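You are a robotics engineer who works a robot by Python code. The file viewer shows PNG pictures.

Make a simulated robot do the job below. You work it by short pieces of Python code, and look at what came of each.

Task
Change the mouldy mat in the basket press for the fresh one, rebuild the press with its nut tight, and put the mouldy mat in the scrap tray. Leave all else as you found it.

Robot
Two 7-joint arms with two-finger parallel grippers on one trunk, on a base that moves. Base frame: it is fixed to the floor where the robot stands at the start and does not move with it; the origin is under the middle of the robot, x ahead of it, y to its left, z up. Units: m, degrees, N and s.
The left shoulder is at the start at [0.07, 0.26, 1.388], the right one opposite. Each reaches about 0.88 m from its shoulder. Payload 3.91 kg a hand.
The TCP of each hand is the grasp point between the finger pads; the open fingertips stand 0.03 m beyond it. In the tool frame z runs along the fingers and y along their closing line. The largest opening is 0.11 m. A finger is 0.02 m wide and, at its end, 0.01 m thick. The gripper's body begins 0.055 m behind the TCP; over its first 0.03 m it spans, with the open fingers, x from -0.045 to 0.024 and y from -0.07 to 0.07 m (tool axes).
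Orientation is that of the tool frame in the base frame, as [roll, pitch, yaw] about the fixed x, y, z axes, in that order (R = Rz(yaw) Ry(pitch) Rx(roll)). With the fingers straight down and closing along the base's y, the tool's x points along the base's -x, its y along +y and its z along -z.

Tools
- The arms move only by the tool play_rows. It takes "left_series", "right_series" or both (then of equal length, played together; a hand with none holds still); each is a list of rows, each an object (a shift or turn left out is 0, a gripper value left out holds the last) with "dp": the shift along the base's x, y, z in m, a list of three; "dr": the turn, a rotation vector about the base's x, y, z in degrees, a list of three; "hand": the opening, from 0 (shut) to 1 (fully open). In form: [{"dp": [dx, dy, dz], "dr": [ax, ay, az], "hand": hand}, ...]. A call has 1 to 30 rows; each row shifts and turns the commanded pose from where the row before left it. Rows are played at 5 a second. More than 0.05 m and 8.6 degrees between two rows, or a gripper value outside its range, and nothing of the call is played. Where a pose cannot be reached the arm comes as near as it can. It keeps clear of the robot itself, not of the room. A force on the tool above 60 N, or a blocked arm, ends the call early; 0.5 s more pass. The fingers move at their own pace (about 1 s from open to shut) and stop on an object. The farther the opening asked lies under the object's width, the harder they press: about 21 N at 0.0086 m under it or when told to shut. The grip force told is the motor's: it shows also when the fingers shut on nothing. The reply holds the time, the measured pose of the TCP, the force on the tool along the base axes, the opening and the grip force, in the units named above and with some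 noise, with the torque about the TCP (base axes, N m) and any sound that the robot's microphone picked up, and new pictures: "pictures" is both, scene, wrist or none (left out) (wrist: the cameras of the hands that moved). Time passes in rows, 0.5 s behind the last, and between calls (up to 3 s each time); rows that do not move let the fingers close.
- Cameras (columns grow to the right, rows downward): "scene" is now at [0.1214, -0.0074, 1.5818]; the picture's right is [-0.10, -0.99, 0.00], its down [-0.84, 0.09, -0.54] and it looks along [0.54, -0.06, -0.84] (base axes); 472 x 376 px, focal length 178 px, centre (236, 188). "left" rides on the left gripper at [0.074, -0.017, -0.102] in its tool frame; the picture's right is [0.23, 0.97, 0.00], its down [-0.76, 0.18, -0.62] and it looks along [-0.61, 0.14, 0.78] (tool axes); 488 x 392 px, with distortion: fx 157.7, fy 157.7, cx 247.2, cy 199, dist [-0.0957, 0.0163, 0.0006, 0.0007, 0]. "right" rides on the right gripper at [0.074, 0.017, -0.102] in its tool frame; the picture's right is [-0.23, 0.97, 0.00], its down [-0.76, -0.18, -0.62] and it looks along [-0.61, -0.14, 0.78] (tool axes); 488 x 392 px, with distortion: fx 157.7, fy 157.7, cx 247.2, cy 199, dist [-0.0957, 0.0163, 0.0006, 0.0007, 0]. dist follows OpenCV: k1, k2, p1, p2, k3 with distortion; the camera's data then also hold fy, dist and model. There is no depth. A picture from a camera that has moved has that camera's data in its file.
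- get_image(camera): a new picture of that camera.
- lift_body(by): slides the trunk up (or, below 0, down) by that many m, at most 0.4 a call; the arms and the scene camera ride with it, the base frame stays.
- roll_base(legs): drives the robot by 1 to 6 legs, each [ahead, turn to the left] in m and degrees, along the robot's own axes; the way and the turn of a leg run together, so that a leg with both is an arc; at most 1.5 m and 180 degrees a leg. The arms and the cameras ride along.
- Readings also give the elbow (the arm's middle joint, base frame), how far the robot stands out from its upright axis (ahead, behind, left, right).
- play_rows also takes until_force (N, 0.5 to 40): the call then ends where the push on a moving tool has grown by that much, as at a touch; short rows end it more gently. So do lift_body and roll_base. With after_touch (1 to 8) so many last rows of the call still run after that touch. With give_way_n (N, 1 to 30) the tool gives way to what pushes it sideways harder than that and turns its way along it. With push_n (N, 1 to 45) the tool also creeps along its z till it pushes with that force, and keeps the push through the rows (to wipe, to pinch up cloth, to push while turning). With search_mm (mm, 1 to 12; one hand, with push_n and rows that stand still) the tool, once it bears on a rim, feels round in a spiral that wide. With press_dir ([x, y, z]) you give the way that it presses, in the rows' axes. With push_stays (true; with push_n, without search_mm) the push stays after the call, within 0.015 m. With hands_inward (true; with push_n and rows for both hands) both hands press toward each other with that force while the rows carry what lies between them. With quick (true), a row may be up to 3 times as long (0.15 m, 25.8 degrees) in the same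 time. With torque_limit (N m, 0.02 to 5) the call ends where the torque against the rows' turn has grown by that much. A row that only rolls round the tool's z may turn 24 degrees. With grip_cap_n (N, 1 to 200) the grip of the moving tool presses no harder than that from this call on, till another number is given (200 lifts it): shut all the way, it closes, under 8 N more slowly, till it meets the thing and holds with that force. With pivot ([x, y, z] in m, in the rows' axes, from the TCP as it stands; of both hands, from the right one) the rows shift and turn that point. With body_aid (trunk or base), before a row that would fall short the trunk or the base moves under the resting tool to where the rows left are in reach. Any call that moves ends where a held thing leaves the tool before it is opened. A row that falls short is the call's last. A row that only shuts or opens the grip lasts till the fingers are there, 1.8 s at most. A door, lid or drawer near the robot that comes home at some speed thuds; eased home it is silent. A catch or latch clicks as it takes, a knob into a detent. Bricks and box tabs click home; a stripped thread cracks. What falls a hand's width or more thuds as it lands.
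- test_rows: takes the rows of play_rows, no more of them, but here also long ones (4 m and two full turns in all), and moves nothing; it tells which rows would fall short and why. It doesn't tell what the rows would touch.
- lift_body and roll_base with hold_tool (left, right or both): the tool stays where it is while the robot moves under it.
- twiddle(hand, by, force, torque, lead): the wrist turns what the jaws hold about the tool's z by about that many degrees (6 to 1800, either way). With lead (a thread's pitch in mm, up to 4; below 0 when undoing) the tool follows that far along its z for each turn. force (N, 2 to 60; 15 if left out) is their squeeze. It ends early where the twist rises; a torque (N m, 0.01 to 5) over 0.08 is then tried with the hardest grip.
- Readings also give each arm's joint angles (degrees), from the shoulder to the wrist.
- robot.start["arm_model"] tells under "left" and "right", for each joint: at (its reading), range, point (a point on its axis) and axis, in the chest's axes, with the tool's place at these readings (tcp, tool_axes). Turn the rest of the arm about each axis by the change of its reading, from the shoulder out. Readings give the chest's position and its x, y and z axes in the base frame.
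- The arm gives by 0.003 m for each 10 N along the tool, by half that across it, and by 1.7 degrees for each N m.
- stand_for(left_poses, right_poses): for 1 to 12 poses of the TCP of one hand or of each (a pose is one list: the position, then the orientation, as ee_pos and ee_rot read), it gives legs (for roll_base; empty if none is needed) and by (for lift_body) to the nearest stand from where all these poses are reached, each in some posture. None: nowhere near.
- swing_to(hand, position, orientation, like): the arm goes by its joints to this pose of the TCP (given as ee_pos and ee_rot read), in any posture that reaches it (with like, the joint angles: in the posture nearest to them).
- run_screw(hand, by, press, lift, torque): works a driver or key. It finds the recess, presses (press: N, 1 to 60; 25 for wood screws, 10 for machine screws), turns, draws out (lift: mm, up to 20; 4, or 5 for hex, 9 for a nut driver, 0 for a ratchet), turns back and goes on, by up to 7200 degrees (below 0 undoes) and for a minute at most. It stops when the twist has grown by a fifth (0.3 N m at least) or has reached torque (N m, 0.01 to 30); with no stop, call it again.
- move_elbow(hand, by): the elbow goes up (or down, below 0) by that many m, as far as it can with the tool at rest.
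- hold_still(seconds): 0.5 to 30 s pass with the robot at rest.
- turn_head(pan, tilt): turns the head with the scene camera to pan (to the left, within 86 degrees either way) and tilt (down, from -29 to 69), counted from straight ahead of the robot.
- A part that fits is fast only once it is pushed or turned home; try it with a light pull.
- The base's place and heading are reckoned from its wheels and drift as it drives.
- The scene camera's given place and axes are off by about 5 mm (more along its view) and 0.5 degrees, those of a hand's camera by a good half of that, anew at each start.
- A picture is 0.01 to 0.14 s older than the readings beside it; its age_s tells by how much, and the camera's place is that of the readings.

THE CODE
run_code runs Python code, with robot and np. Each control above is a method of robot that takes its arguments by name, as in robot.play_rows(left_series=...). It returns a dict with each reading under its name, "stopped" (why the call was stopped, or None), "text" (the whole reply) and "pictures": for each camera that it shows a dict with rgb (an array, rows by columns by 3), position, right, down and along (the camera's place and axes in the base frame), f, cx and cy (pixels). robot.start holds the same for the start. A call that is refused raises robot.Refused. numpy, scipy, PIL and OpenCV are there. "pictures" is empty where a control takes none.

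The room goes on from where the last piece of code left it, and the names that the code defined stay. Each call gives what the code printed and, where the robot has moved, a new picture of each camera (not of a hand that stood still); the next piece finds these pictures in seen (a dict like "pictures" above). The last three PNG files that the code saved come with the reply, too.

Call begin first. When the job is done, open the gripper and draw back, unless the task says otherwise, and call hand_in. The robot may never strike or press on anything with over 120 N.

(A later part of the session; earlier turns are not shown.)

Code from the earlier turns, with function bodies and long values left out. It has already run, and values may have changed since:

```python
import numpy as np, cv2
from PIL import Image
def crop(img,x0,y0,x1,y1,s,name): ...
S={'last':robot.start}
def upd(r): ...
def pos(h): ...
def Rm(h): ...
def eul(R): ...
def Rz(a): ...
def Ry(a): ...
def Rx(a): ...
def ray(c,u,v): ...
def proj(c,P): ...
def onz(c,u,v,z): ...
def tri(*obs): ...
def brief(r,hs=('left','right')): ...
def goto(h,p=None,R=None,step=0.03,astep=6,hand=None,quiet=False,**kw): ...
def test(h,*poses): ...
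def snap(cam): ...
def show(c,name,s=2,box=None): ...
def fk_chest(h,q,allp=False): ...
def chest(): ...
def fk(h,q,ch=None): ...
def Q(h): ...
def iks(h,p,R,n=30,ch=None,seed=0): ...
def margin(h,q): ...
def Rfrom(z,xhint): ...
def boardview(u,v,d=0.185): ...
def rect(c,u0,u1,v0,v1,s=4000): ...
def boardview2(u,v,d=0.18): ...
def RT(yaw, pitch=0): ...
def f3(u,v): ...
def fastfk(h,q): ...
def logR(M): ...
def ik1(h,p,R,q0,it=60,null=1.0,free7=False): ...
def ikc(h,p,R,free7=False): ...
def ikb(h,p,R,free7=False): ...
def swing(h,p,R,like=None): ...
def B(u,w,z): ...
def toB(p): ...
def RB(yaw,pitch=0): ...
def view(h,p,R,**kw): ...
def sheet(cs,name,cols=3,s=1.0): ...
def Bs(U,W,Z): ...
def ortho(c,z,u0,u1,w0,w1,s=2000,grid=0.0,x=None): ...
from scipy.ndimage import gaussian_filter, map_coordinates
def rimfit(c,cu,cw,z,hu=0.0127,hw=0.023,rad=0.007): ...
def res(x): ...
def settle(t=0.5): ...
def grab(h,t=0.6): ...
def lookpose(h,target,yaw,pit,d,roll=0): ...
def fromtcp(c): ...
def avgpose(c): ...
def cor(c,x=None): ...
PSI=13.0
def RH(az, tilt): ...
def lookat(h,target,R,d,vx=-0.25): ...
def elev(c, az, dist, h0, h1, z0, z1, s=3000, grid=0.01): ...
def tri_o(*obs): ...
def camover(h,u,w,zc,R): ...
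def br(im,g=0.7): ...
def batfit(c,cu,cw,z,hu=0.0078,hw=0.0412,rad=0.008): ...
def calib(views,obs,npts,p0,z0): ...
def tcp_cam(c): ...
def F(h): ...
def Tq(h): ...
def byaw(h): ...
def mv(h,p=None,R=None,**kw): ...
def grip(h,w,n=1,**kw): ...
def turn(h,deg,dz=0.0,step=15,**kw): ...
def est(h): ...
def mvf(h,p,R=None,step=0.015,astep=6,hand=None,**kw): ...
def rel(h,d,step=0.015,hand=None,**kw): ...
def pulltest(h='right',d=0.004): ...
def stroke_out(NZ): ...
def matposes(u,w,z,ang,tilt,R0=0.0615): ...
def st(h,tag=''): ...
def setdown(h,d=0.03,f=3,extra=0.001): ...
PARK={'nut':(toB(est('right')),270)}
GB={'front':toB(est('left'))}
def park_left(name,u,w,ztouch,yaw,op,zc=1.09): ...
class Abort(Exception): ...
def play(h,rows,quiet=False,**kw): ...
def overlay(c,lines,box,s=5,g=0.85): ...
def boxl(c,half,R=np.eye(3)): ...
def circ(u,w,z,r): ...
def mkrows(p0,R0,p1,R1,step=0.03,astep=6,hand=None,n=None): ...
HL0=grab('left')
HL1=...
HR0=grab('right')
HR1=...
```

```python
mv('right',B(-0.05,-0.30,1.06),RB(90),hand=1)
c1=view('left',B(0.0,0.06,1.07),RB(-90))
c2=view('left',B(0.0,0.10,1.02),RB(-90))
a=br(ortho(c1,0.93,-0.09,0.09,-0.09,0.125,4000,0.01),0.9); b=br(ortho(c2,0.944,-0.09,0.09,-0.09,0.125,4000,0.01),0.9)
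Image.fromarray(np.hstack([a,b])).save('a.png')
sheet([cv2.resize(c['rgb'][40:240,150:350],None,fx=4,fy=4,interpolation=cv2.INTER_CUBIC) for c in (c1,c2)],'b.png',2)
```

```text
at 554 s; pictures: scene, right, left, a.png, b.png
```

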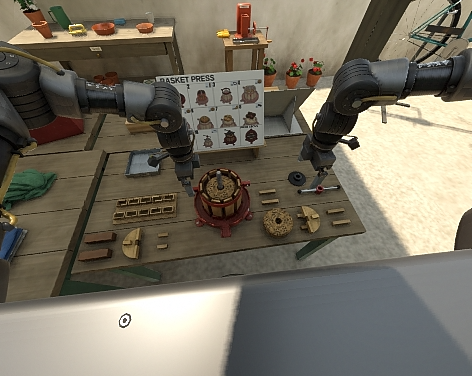

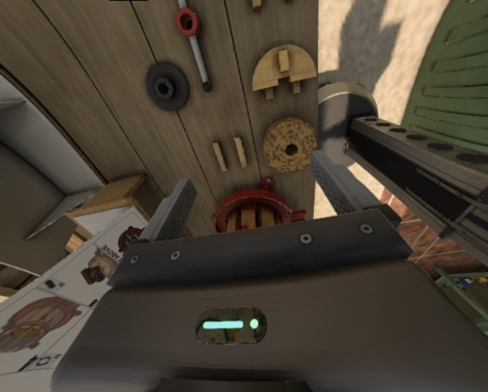

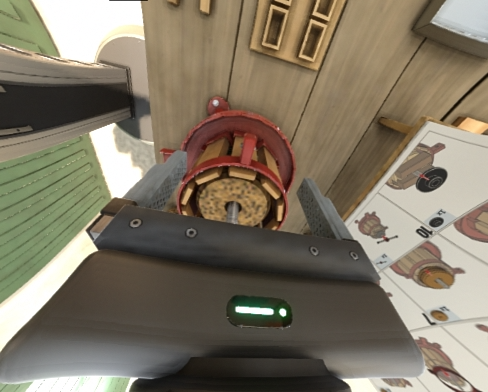

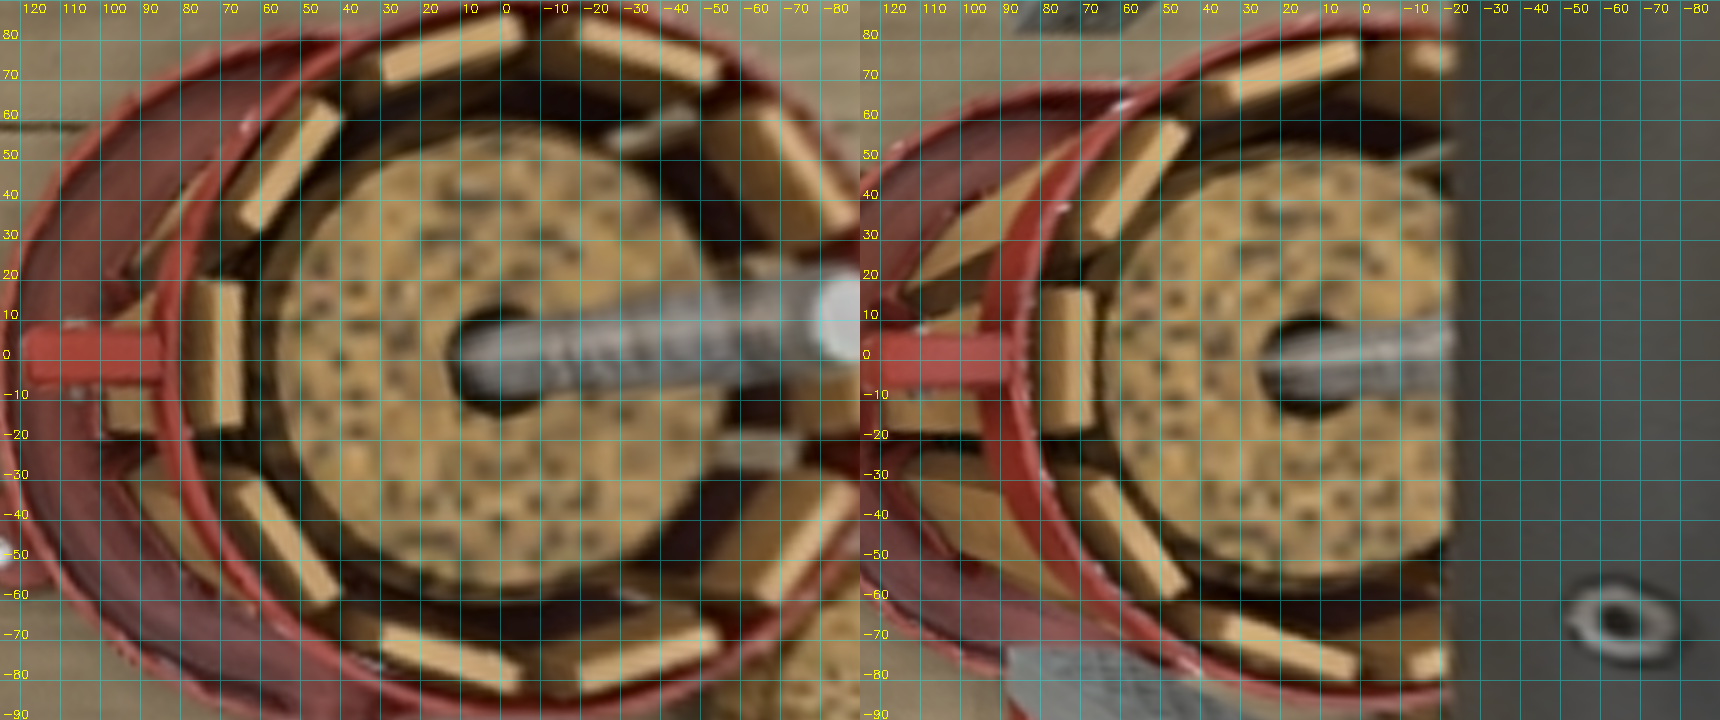

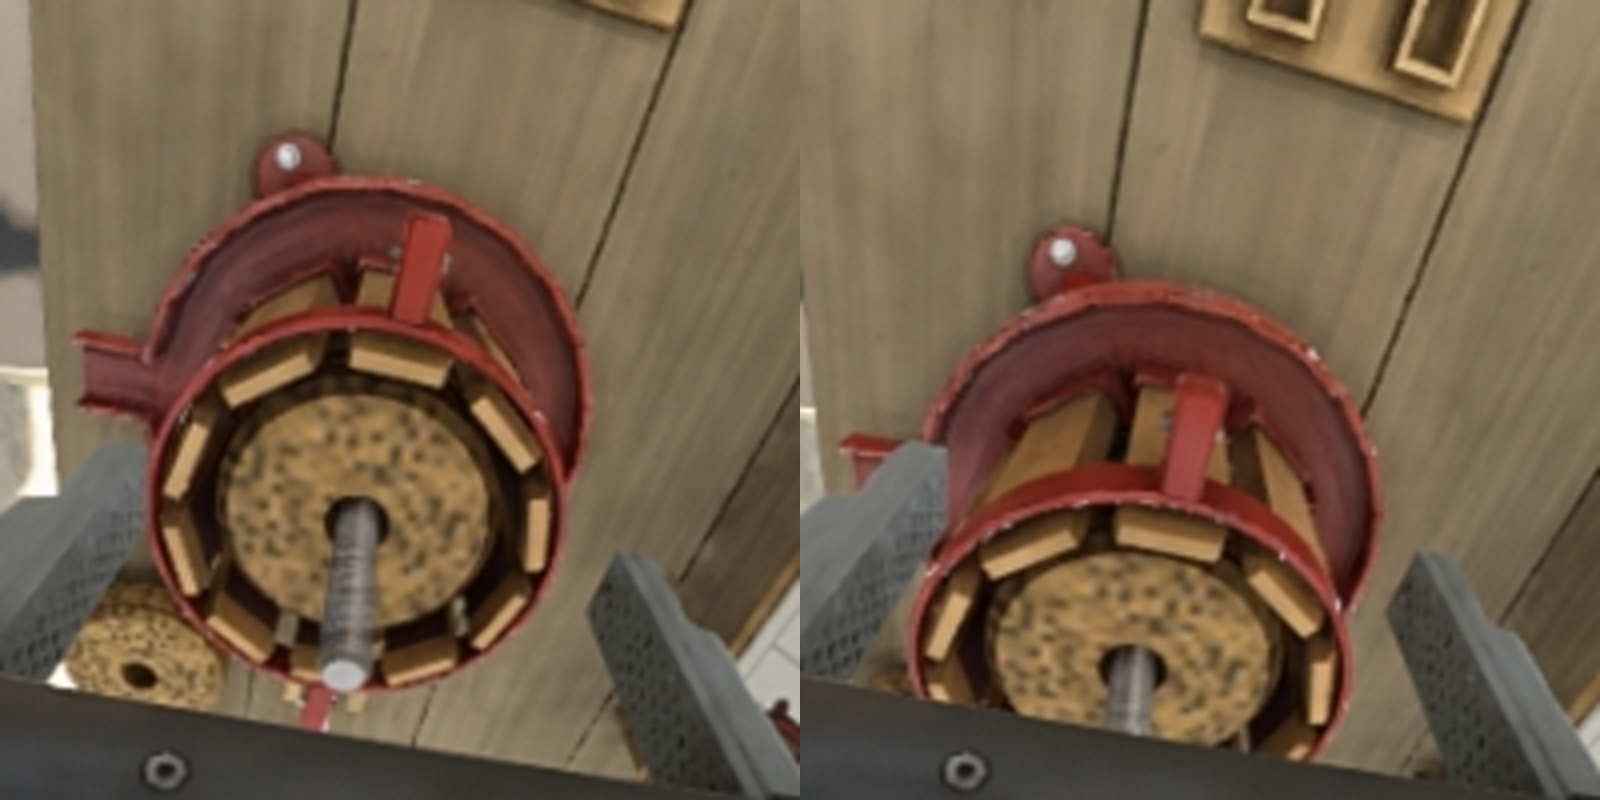

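```python
mv('left',B(-0.02,0.28,1.05),RB(-200),astep=8)
mv('left',B(-0.06,0.26,1.0),RH(-75,40),astep=8)
mv('left',B(-0.11,0.17,0.89),RH(-55,85),astep=8)
H0=grab('left')
mv('right',B(0,-0.099,1.03),RB(90),hand=0.036/0.11)
mvf('right',B(0,-0.099,0.985),RB(90)); c=grab('right'); show(c,'b.png',4,(150,80,350,240))
rel('right',[0,0,-0.042],step=0.005,until_force=4); st('right','down')
grip('right',0,2); st('right','grip'); GB['hoop']=toB(est('right'))
rel('right',[0,0,0.010],step=0.003); settle(1); st('right','lift')
H1=grab('left')
sheet([elev(c,125,0,-0.13,0.13,0.88,1.0,5000) for c in (H0,H1)],'a.png',1)
```

```text
down r p [   0.7 -100.5  943.2] yaw 89.6 F [-0.3 -0.1 -0.5] T [0.01 0.01 0.  ] op 0.0356 gf 0.1  
grip r p [   0.7 -100.4  943.3] yaw 89.8 F [-0.3 -1.  -0.9] T [-0.01  0.03  0.11] op 0.0141 gf 20.7  
lift r p [  0.5 -99.2 952.3] yaw 89.8 F [ 0.1  0.8 -3.1] T [-0.21 -0.    0.07] op 0.0141 gf 21.5
at 574 s; pictures: scene, right, left, b.png, a.png
```

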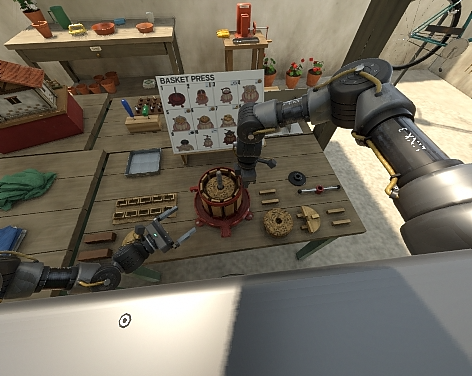

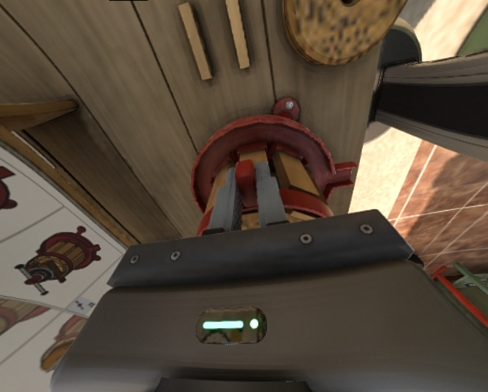

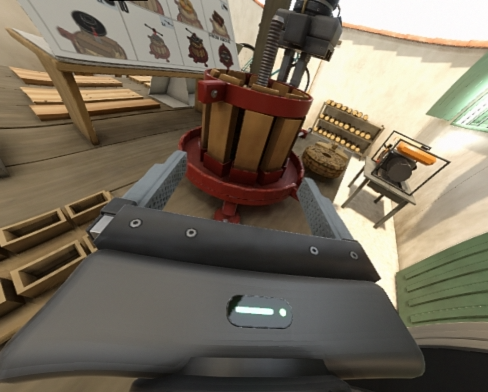

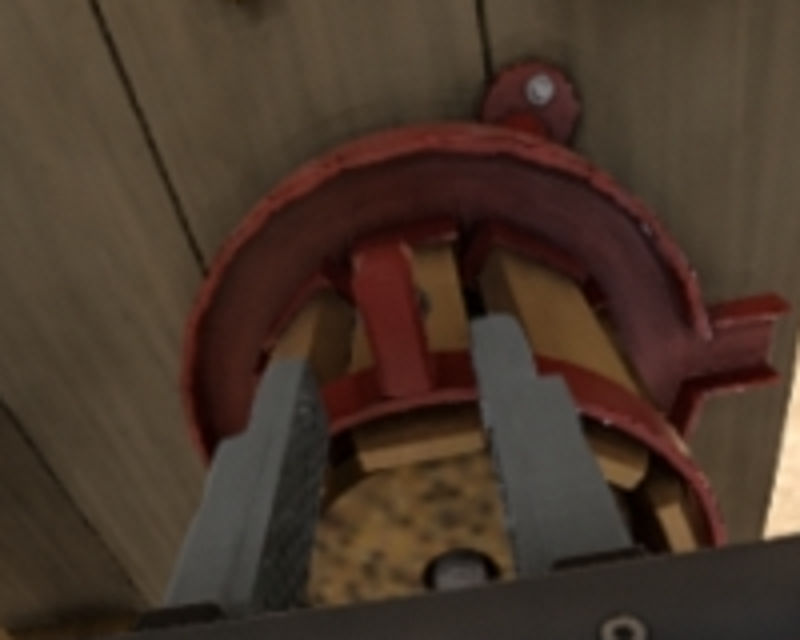

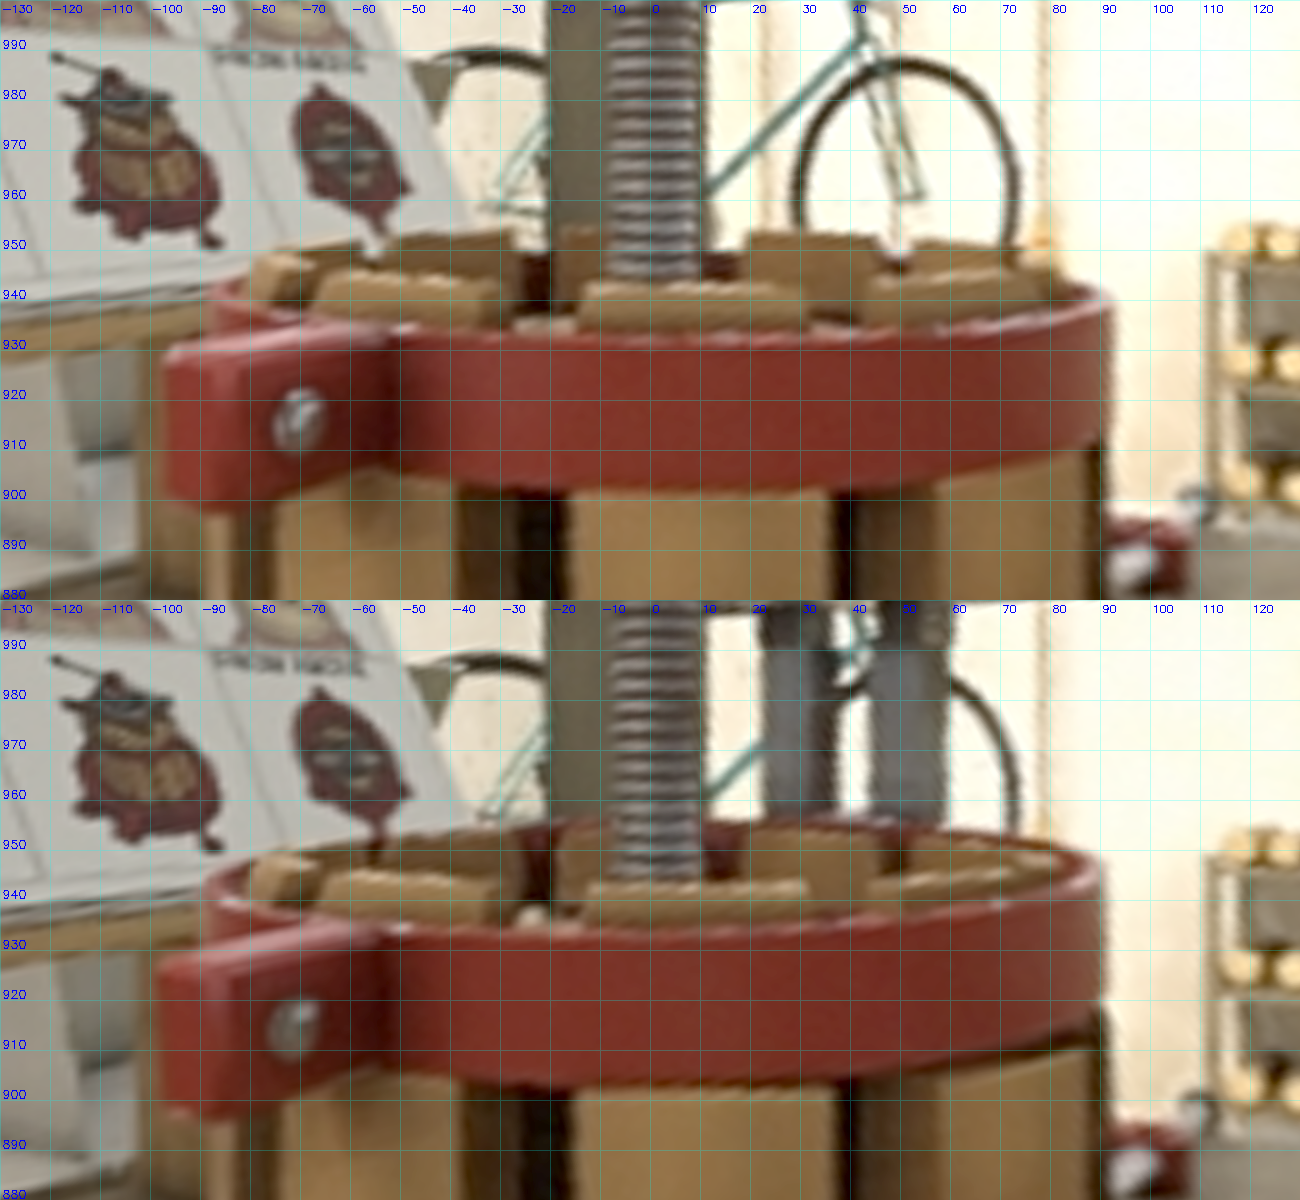

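```python
rel('right',[0,0,-0.0095],step=0.003); st('right'); grip('right',0.036); st('right')
rel('right',[0,0,0.07],step=0.02)
def hoopposes(u,w,z,ang,tl=0,tr=0):
    out={}
    for h,az,t in (('left',-90+ang,tl),('right',90+ang,tr)):
        R=RB(az,t); d=Rz(PSI+az)@np.array([1.,0,0])
        out[h]=(B(u,w,z)-d*0.100-R@np.array([0,0,0.017]),R)
    return out
for (u,w,z,ang) in ((0,0,0.933,0),(0,0,1.05,0),(0.0,-0.11,1.05,35),(0.025,-0.228,1.0,65),(0.025,-0.228,0.771,60),(0.025,-0.228,0.771,75),(0.025,-0.228,0.771,90)):
  for tl in (0,20):
    line=f'{u} {w} {z} ang{ang} t{tl}: '
    for h,(p,R) in hoopposes(u,w,z,ang,tl,0).items():
        o=ikb(h,p,R); line+=f' {h}:'+(f'{o[0][1]:.0f} {o[0][0].round().astype(int)}' if o else '--')
    print(line)
print(S['last']['chest position'])
```

```text
r p [  2.7 -99.6 944.4] yaw 89.8 F [-0.4  0.7 -0.7] T [0.27 0.05 0.03] op 0.0141 gf 21.0  
 r p [  1.7 -99.  943.9] yaw 89.8 F [ 0.8 -0.2  0.3] T [0.01 0.02 0.  ] op 0.036 gf 0.0  
0 0 0.933 ang0 t0:  left:23 [  92   12 -120   94  -61    0   84] right:23 [  92    7 -119   90  -61    2   81]
0 0 0.933 ang0 t20:  left:33 [  84   28 -109   99  -51   -2   71] right:23 [  92    7 -119   90  -61    2   81]
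0 0 1.05 ang0 t0:  left:24 [ 109   12 -121  103  -60   13   91] right:24 [ 109    8 -120   99  -60   14   87]
0 0 1.05 ang0 t20:  left:31 [ 101   29 -111  108  -53    8   82] right:24 [ 109    8 -120   99  -60   14   87]
0.0 -0.11 1.05 ang35 t0:  left:18 [ 108   -5 -115   99  -61   14  141] right:21 [ 107   17 -123   89  -63   17   34]
0.0 -0.11 1.05 ang35 t20:  left:28 [ 103    6 -110  116  -56  -12  144] right:21 [ 107   17 -123   89  -63   17   34]
0.025 -0.228 1.0 ang65 t0:  left:-- right:20 [  98   19 -123   68  -64   19  -16]
0.025 -0.228 1.0 ang65 t20:  left:2 [  33  -21  -59   90   17 -109   24] right:20 [  98   19 -123   68  -64   19  -16]
0.025 -0.228 0.771 ang60 t0:  left:-- right:30 [  45    7   -9   33  -41  -73 -111]
0.025 -0.228 0.771 ang60 t20:  left:9 [ 32 -14 -66  58 -28 -66  67] right:30 [  45    7   -9   33  -41  -73 -111]
0.025 -0.228 0.771 ang75 t0:  left:-- right:27 [  46    4  -10   29  -34  -72 -130]
0.025 -0.228 0.771 ang75 t20:  left:3 [ 32 -20 -69  51 -18 -70  75] right:27 [  46    4  -10   29  -34  -72 -130]
0.025 -0.228 0.771 ang90 t0:  left:-- right:23 [  49    2  -13   25  -34  -69 -142]
0.025 -0.228 0.771 ang90 t20:  left:-- right:23 [  49    2  -13   25  -34  -69 -142]
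[0.1277, -0.0869, 1.3294]
at 577 s; pictures: scene, right
```

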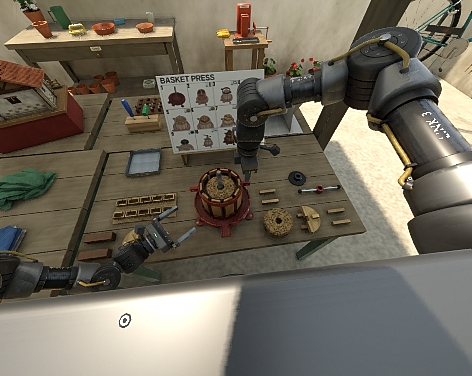

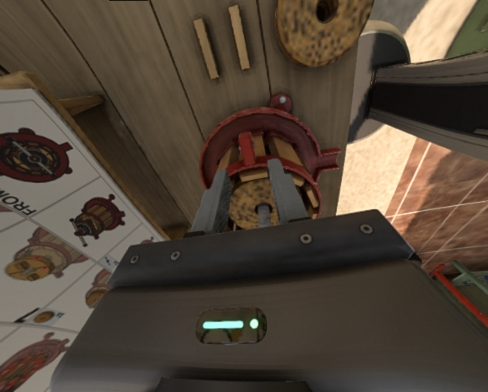

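```python
def matposes(u,w,z,ang,tilt,R0=0.0615):
    out={}
    for h,az in (('left',-90+ang),('right',90+ang)):
        R=RB(az,tilt); d=Rz(PSI+az)@np.array([1.,0,0])
        out[h]=(B(u,w,z)-d*R0-R@np.array([-0.01,0,0.03]),R)
    return out
def ikh(h,p,R,dh,dz=0):
    c,A=chest(); A=Rz(dh)@A; c=c+[0,0,dz]; return ikc(h,A.T@(np.array(p)-c),A.T@R)
cases=[('hoop',hoopposes(0,0,0.933,0,15,15)),('hoop',hoopposes(0,0,1.05,0,15,15)),('hoopB',hoopposes(0.025,-0.228,0.98,65,15,15)),('hoopB',hoopposes(0.025,-0.228,0.771,65,15,15)),
 ('mat',matposes(0,0,0.83,0,42)),('mat',matposes(0,0,1.06,0,42)),('matA',matposes(-0.131,-0.224,0.98,35,42)),('matA',matposes(-0.131,-0.224,0.80,35,42))]
for dh in (0,-12,-20):
    print('heading',dh)
    for n,ps in cases:
        line=f'  {n}: '
        for h,(p,R) in ps.items():
            o=ikh(h,p,R,dh); line+=f' {h}:'+(f'{o[0][1]:.0f} {o[0][0].round().astype(int)}' if o else '--')
        print(line)
```

```text
heading 0
  hoop:  left:31 [  87   24 -111   99  -53   -2   75] right:31 [  87   20 -112   94  -53    0   72]
  hoop:  left:29 [ 104   25 -113  107  -55    8   85] right:30 [ 103   21 -113  103  -54   10   82]
  hoopB:  left:0 [  31  -23  -56   85   17 -109   21] right:6 [  93    7 -141   40  -64   52  -29]
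  hoopB:  left:4 [ 32 -19 -60  52 -28 -70  66] right:--
  mat:  left:48 [ 61  32 -99  83 -31   8  46] right:47 [  62   27 -100   79  -33   11   44]
  mat:  left:35 [ 88  40 -99 109 -41   9  72] right:39 [ 89  35 -99 105 -41  12  70]
  matA:  left:20 [ 19  -3 -75 119  28 -89  -1] right:27 [  90   48 -116   93  -57   40   11]
  matA:  left:29 [ 24   6 -88  95   5 -56  37] right:32 [  67   36 -115   65  -51   40   -6]
heading -12
  hoop:  left:30 [  85   41 -110  111  -54   -9   79] right:26 [  87    3 -112   79  -54    7   64]
  hoop:  left:24 [ 105   42 -114  120  -57    2   91] right:27 [ 102    4 -113   88  -54   18   74]
  hoopB:  left:3 [ 105  -18 -127   94  -50   -3 -169] right:13 [  69  -10    5   17  -19 -101 -142]
  hoopB:  left:15 [ 45  -8 -76  60 -60 -57 120] right:--
  mat:  left:49 [ 55  48 -96  95 -25   2  48] right:32 [ 61   9 -93  59 -46  15  32]
  mat:  left:24 [ 76  58 -82 120 -50   3  74] right:41 [  90   18 -101   91  -41   20   66]
  matA:  left:17 [ 32   9 -85 127  25 -92  27] right:26 [  92   27 -121   79  -56   49    7]
  matA:  left:36 [ 24  13 -91 101  20 -60  36] right:19 [  70   13 -128   45  -51   54   -9]
heading -20
  hoop:  left:26 [  83   53 -109  118  -55  -13   81] right:14 [  86   -9 -112   66  -56   13   57]
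  hoop:  left:16 [ 106   54 -115  128  -60   -1   93] right:16 [ 102   -7 -113   77  -54   23   68]
  hoopB:  left:8 [ 104   -9 -125  102  -55   -8 -164] right:--
  hoopB:  left:21 [ 23  -2 -45  76 -31 -82  73] right:--
  mat:  left:43 [ 49  59 -94 101 -20   0  48] right:18 [  66   -5 -109   47  -37   29   38]
  mat:  left:17 [ 62  70 -67 127 -52   2  74] right:29 [  91    6 -103   81  -41   26   63]
  matA:  left:12 [ 40  16 -92 132  20 -95  47] right:21 [  92   12 -126   67  -56   57    3]
  matA:  left:39 [ 23  18 -93 105  33 -62  31] right:12 [  47   -6   31   16  -48 -103 -105]
at 577 s; pictures: none, as the robot has not moved
```

```python
mv('left',B(-0.06,0.26,1.0),RH(-75,40),astep=8); mv('left',B(-0.02,0.30,1.06),RB(-200),astep=8); mv('left',B(-0.02,0.30,1.06),RB(-90),astep=8)
def holefit(c,u,w,z,r=0.014,rad=0.008):
    s=4000; h=0.035; g=gaussian_filter(ortho(c,z,u-h,u+h,w-h,w+h,s).astype(float)[...,:2].mean(2),2)
    t=np.linspace(0,2*np.pi,48,endpoint=False)
    def sc(a,b):
        f=lambda rr: map_coordinates(g,[(h-a-rr*np.cos(t))*s,(h-b-rr*np.sin(t))*s],order=1)
        return np.mean(np.clip(f(r+0.0015)-f(r-0.0015),-10,40))
    gr=np.arange(-rad,rad+1e-9,0.001); _,a,b=max((sc(a,b),a,b) for a in gr for b in gr)
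    gr=np.arange(-0.001,0.00101,0.0002); v,a,b=max((sc(a+i,b+j),a+i,b+j) for i in gr for j in gr)
    return np.array([u+a,w+b]),round(v,1)
A=np.array([-0.131,-0.224]); D=np.array([-0.1305,-0.516])
mv('right',B(-0.06,-0.20,1.01),RB(90),hand=0.0615/0.11)
mv('right',B(A[0]+0.0357,A[1],0.93),RB(90)); c=grab('right'); print(holefit(c,*A,0.8195))
mvf('right',B(A[0]+0.0357,A[1],0.862),RB(90)); c=grab('right'); hf=holefit(c,*A,0.8195); print(hf, toB(est('right')))
P=est('right'); R=Rm('right')
fing=[[P+R@np.array([x,y,0.0425]) for x,y in ((0.01,y0),(0.01,y0+sg*0.01),(-0.01,y0+sg*0.01),(-0.01,y0),(0.01,y0))] for y0,sg in ((0.0307,1),(-0.0307,-1))]
Image.fromarray(overlay(c,[circ(*hf[0],0.8195,0.014)]+[(f,(255,0,0)) for f in fing],(150,80,350,240))).save('a.png')
```

```text
(array([-0.1306, -0.2226]), np.float64(39.2))
(array([-0.1314, -0.2238]), np.float64(28.3)) [-0.0959 -0.225   0.8614]
at 593 s; pictures: scene, right, left, a.png
```

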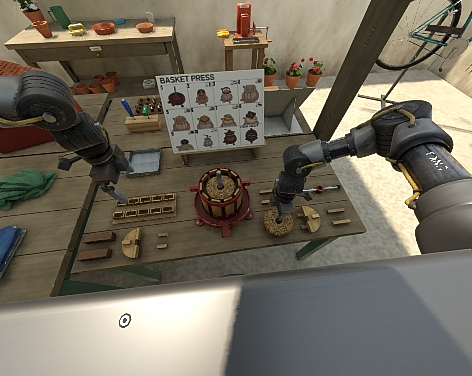

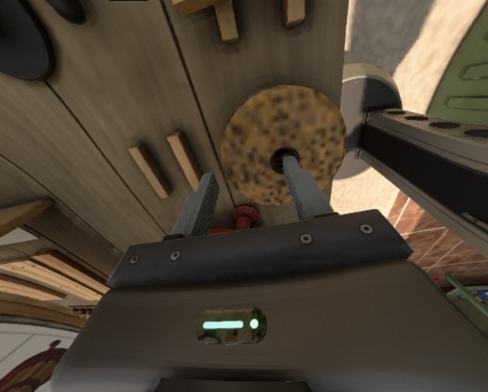

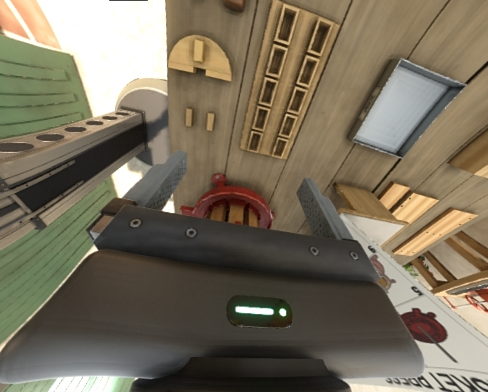

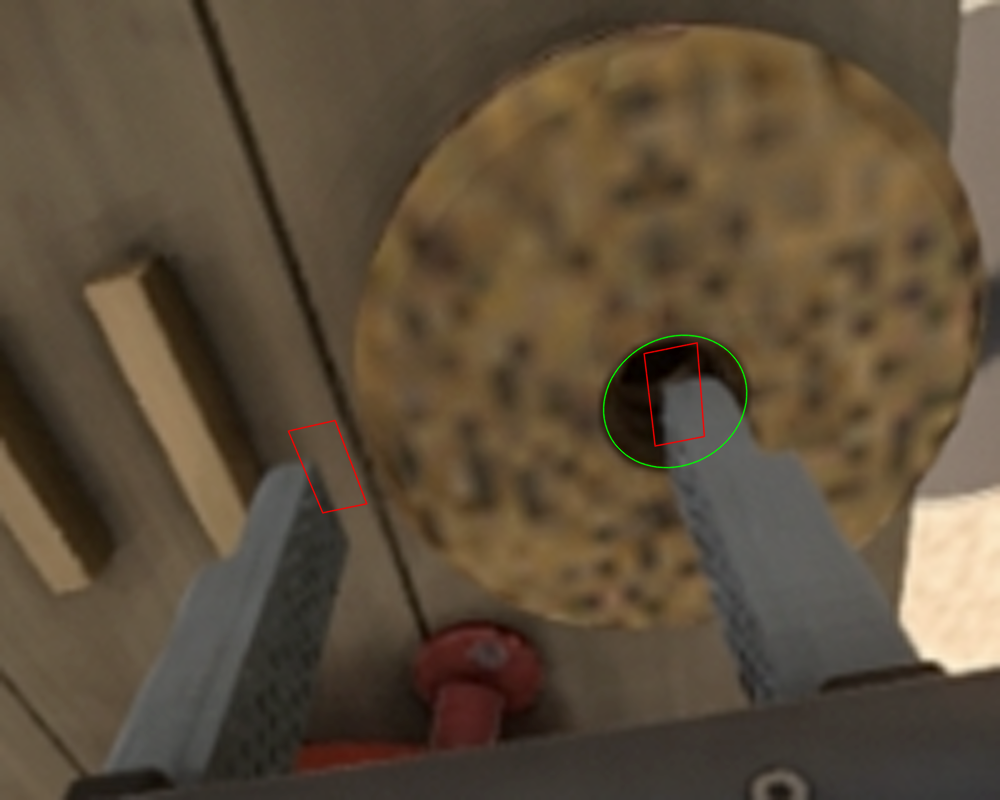

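```python
rel('right',[0,0.001,0]); rel('right',[0,0,-0.037],step=0.004,until_force=4); st('right','down')
assert toB(pos('right'))[2]<0.83
grip('right',0,2); st('right','grip'); m0=grab('right')
rel('right',[0,0,0.012],step=0.004); settle(2); st('right','lift'); m1=grab('right')
sheet([m0,m1],'a.png',2,1.5)
```

```text
down r p [ -93.8 -223.4  825.1] yaw 90.3 F [ 0.   0.1 -0.4] T [ 0.01 -0.03 -0.02] op 0.062 gf 0.0  
grip r p [ -94.1 -223.4  825.1] yaw 90.3 F [ 0.1 -1.6  0. ] T [-0.07 -0.01  0.04] op 0.0557 gf 21.0  
lift r p [ -93.4 -222.6  838.7] yaw 90.3 F [ 0.1 -0.8 -3.6] T [-0.   -0.14 -0.01] op 0.0556 gf 21.3
at 602 s; pictures: scene, right, a.png
```

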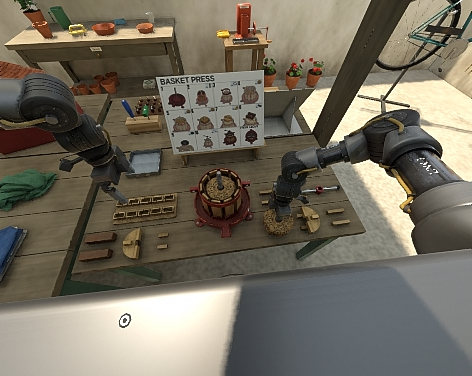

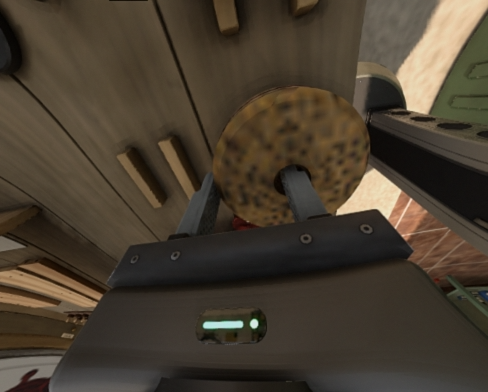

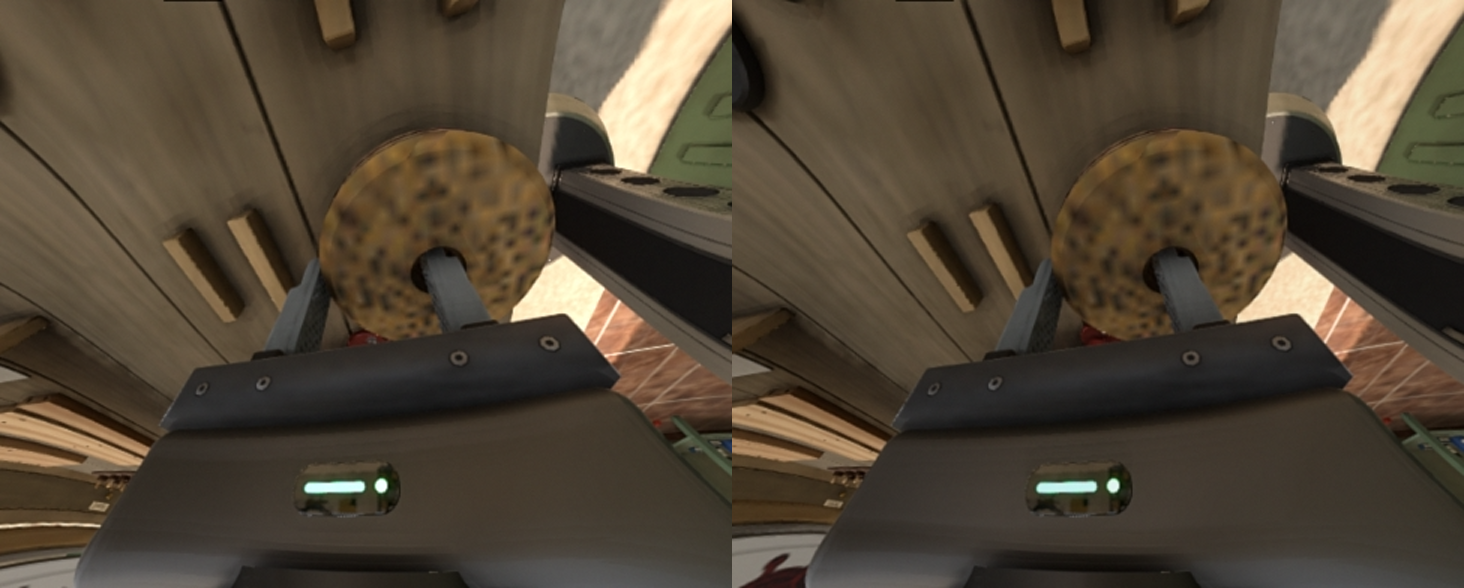

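```python
mv('right',B(A[0]+0.037,A[1],0.89),RB(90),step=0.015)
mv('right',B(D[0]+0.037,D[1],0.89),RB(90),step=0.02)
mvf('right',B(D[0]+0.037,D[1],0.835),RB(90)); settle(0.5); st('right')
if setdown('right',0.02,4.5,0.001):
    PARK['fresh']=(toB(est('right')),90); grip('right',0.062,2); st('right'); rel('right',[0,0,0.045],step=0.005,until_force=5); st('right'); rel('right',[0,0,0.04])
c=grab('right'); print(holefit(c,*D,0.8195))
```

```text
r p [ -93.  -516.1  836.7] yaw 90.4 F [-0.3  0.1 -4. ] T [-0.   -0.1   0.02] op 0.0556 gf 21.2  
down r p [ -93.6 -514.6  825.7] yaw 90.4 F [ 0.  1. -4.] T [ 0.01 -0.13 -0.02] op 0.0556 gf 21.1 TOUCH 
seat r p [ -93.  -515.9  823.7] yaw 90.4 F [-0.8  0.1 -2.4] T [-0.01 -0.11  0.  ] op 0.0556 gf 21.1  
 r p [ -95.3 -516.8  824.4] yaw 90.4 F [-0.7  0.1 -0.5] T [-0.01 -0.04 -0.04] op 0.0622 gf 0.0  
 r p [ -93.1 -515.4  867.3] yaw 90.4 F [-0.4  0.2  0.6] T [-0.01  0.03 -0.03] op 0.0622 gf 0.0  
(array([-0.1309, -0.5136]), np.float64(39.3))
at 617 s; pictures: scene, right
```

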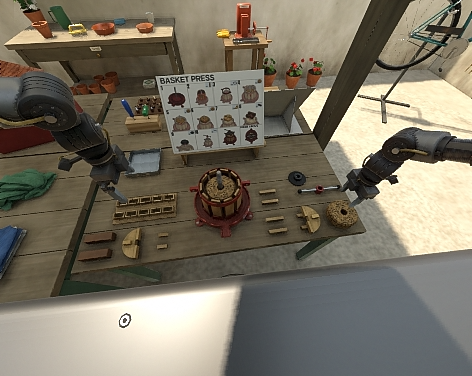

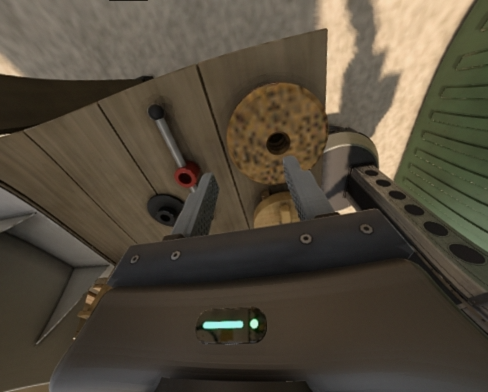

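```python
def hoopposes(u,w,z,ang,t=25):
    out={}
    for h,az in (('left',-90+ang),('right',90+ang)):
        R=RB(az,t); d=Rz(PSI+az)@np.array([1.,0,0])
        out[h]=(B(u,w,z-0.0045)-d*0.099-R@np.array([0,0,0.03]),R)
    return out
OBJ={}
def objrows(a,b,posefn,step=0.015,astep=3.5,n=None):
    a,b=np.array(a,float),np.array(b,float)
    if n is None:
        n=int(max(1,np.ceil(np.linalg.norm((b-a)[:3])/step),np.ceil(abs(b[3]-a[3])/astep)))
        wts=np.array([1/3,2/3]+[1]*(n-2)+[2/3,1/3]) if n>=2 else np.ones(1)
    else: wts=np.ones(n)
    s=np.r_[0,np.cumsum(wts)/wts.sum()]; rows={'left':[],'right':[]}
    for s0,s1 in zip(s[:-1],s[1:]):
        p0,p1=posefn(*(a+(b-a)*s0)),posefn(*(a+(b-a)*s1))
        for h in rows: rows[h]+=mkrows(*p0[h],*p1[h],n=1)
    return rows
def testobj(wps,posefn,n=4):
    rows={'left':[],'right':[]}
    for a,b in zip(wps[:-1],wps[1:]):
        r=objrows(a,b,posefn,n=n)
        for h in rows: rows[h]+=r[h]
    r=robot.test_rows(left_series=rows['left'],right_series=rows['right']); print(r['text'])
def play2(rows,**kw):
    kw.setdefault('pictures','none')
    for i in range(0,len(rows['left']),30):
        r=upd(robot.play_rows(left_series=rows['left'][i:i+30],right_series=rows['right'][i:i+30],**kw))
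        if r['stopped']: break
    bad=(r['stopped'] and 'as much as was asked' not in r['stopped']) or 'out of reach' in r['text']
    if bad: brief(r); raise Abort(r['stopped'] or 'out of reach')
    return r
def st2(tag=''): st('left',tag); st('right',tag)
def both(ps,step=0.02,hand=None,**kw):
    rr={h:(est(h),Rm(h)) for h in ps}
    n=max(len(mkrows(*rr[h],*ps[h],step)) for h in ps)
    return play2({h:mkrows(*rr[h],*ps[h],hand=hand,n=n) for h in ps},**kw)
mv('right',B(-0.05,-0.35,1.02),RB(90,10),hand=0.036/0.11)
ps=hoopposes(0,0,0.99,0)
mv('right',*ps['right']); mv('left',*ps['left'],hand=0.036/0.11)
both(hoopposes(0,0,0.963,0),step=0.01); st2()
testobj([(0,0,0.963,0),(0,0,0.933,0),(0,0,1.055,0),(-0.08,-0.12,1.055,22),(-0.125,-0.224,0.98,40),(-0.125,-0.224,0.771,40)],hoopposes)
sheet([grab('left'),grab('right')],'a.png',2,1.5)
```

```text
l p [  0.7 112.8 986.3] yaw -89.6 F [-0.2 -0.3  0.4] T [-0.   -0.02  0.01] op 0.0361 gf 0.2  
 r p [   1.1 -112.9  986.8] yaw 89.9 F [-0.4 -0.5  0.7] T [-0.   -0.02 -0.02] op 0.0363 gf 0.1  
left hand would fall short: row 16 (row 16: joint 5, 7 at its end (1 is at the shoulder); short by 0.01 m and 1.0 degrees; another posture of the arm reaches the last pose; with body_aid the robot looks for a place from which the rows are in reach)
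at 627 s; pictures: scene, right, left, a.png
```

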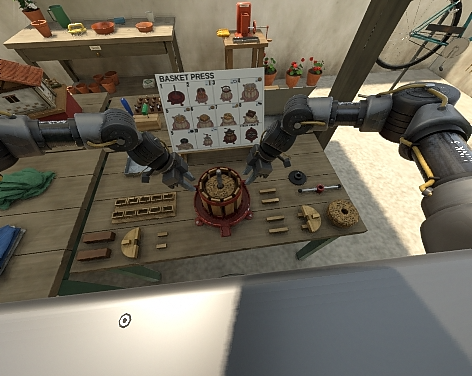

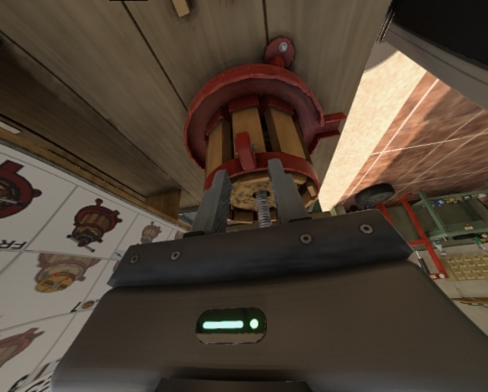

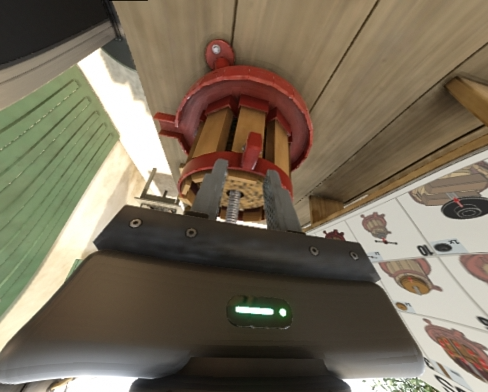

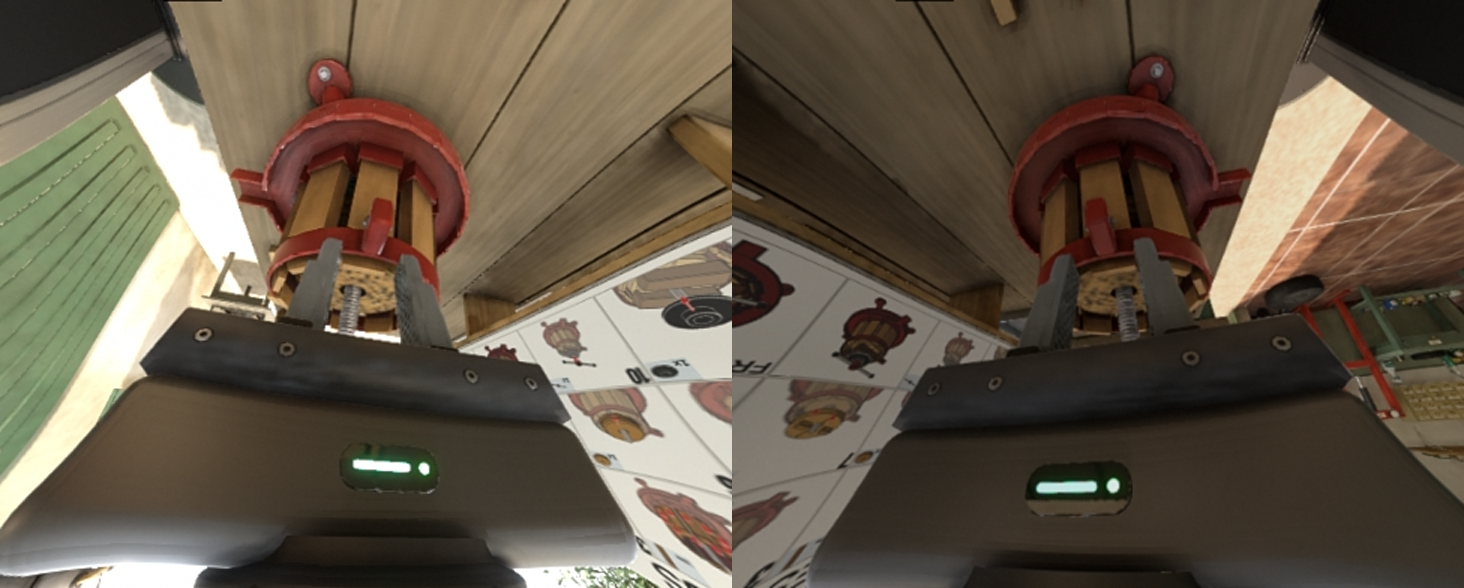

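```python
print(Q('left'),Q('right'))
for ang,zz in ((30,0.98),(22,0.98),(25,0.92)):
    print(ang,zz)
    testobj([(0,0,0.963,0),(0,0,0.933,0),(0,0,1.055,0),(-0.09,-0.10,1.055,ang*0.5),(-0.125,-0.224,zz,ang),(-0.125,-0.224,0.771,ang)],hoopposes,n=5)
    for wp in ((-0.09,-0.10,1.055,ang*0.5),(-0.125,-0.224,zz,ang),(-0.125,-0.224,0.771,ang)):
        p,R=hoopposes(*wp)['left']; print('   ',[(round(m),q.round().astype(int)) for q,m in ikb('left',p,R)][:3])
```

```text
[  87.6   32.7 -106.7  103.9  -49.1    1.4   71.9] [  84.9   28.8 -101.9   99.6  -53.2    2.2   67.8]
30 0.98
every row is in reach
    [(13, array([ 104,   15, -109,  131,  -50,  -15,  128]))]
    [(9, array([  91,  -14, -107,  116,  -65,  -30,  158])), (3, array([  19,  -10,  -65,  118,   24, -112,  -11]))]
    [(24, array([ 21,   1, -67,  90, -40, -67,  53])), (23, array([ 41,   0, -92,  89, -47, -55,  89])), (20, array([  7,  -3, -55,  92, -18, -73,  16]))]
22 0.98
every row is in reach
    [(15, array([ 103,   17, -108,  129,  -50,  -12,  121]))]
    [(14, array([  90,   -9, -107,  116,  -60,  -28,  143])), (2, array([  18,  -11,  -60,  117,   30, -113,  -29]))]
    [(24, array([ 45,   1, -95,  88, -46, -47,  84])), (23, array([ 20,   0, -60,  88, -48, -64,  46])), (20, array([ 12,  -3, -50,  89, -41, -70,  27]))]
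25 0.92
every row is in reach
    [(15, array([ 103,   16, -109,  129,  -50,  -13,  123]))]
    [(14, array([  78,   -9, -108,  110,  -62,  -36,  138])), (13, array([  12,   -9,  -62,  112,   33, -102,  -30])), (12, array([   8,  -11,  -56,  112,   18, -101,  -24]))]
    [(24, array([ 44,   1, -94,  89, -47, -50,  86])), (23, array([ 20,   0, -63,  89, -45, -65,  49])), (20, array([ 10,  -3, -51,  90, -33, -71,  23]))]
at 627 s; pictures: scene
```

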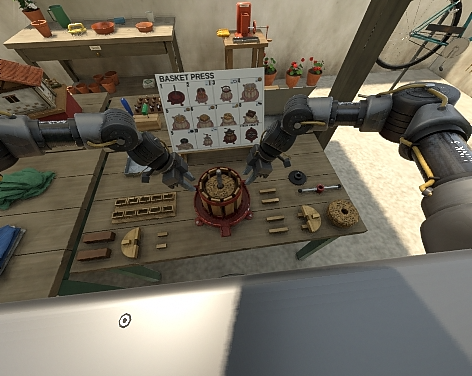

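```python
def grip2(w,n=2,**kw):
    rows=[{'hand':float(w/0.11)}]+[{}]*(n-1); return play2({'left':rows,'right':rows},**kw)
def objmove(b,posefn,step=0.015,astep=3.5,**kw):
    r=play2(objrows(OBJ['p'],b,posefn,step,astep),**kw)
    if not r['stopped']: OBJ['p']=tuple(b)
    return r
OBJ['p']=(0,0,0.963,0)
r=objmove((0,0,0.933,0),hoopposes,step=0.005,until_force=5); st2('down'); assert not r['stopped']
grip2(0); st2('grip')
r=objmove((0,0,0.945,0),hoopposes,step=0.004); st2('lift')
r=objmove((0,0,0.975,0),hoopposes,step=0.005,until_force=8); st2('lift')
sheet([grab('left'),grab('right')],'a.png',2,1.5)
```

```text
down l p [ -0.4 112.7 955.1] yaw -89.7 F [-0.1 -0.3  0. ] T [ 0.01 -0.05  0.07] op 0.0361 gf 0.0  
down r p [   0.4 -112.7  955.9] yaw 89.9 F [-0.3  0.7 -0.2] T [ 0.01 -0.01  0.  ] op 0.0363 gf 0.0  
grip l p [  0.1 112.9 954.9] yaw -89.7 F [1.9 0.1 0.6] T [0.07 0.01 0.02] op 0.0142 gf 21.2  
grip r p [  -0.4 -112.8  956.8] yaw 90.0 F [-0.7  0.1  0.1] T [-0.02  0.08  0.15] op 0.0137 gf 21.1  
lift l p [  0.5 113.1 967.5] yaw -89.8 F [-0.8 -0.7 -3.7] T [ 0.28 -0.07 -0.02] op 0.0142 gf 20.4  
lift r p [   0.2 -111.9  968.4] yaw 90.0 F [ 0.2 -0.6 -0.1] T [0.15 0.08 0.02] op 0.0137 gf 20.8  
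lift l p [ -0.  111.6 996.5] yaw -89.8 F [ 0.2 -2.6 -2.1] T [ 0.08 -0.07 -0.03] op 0.0142 gf 21.6  
lift r p [   0.8 -112.2  997.6] yaw 90.1 F [-1.   1.7 -1.2] T [0.06 0.07 0.08] op 0.0137 gf 20.7
at 635 s; pictures: scene, right, left, a.png
```

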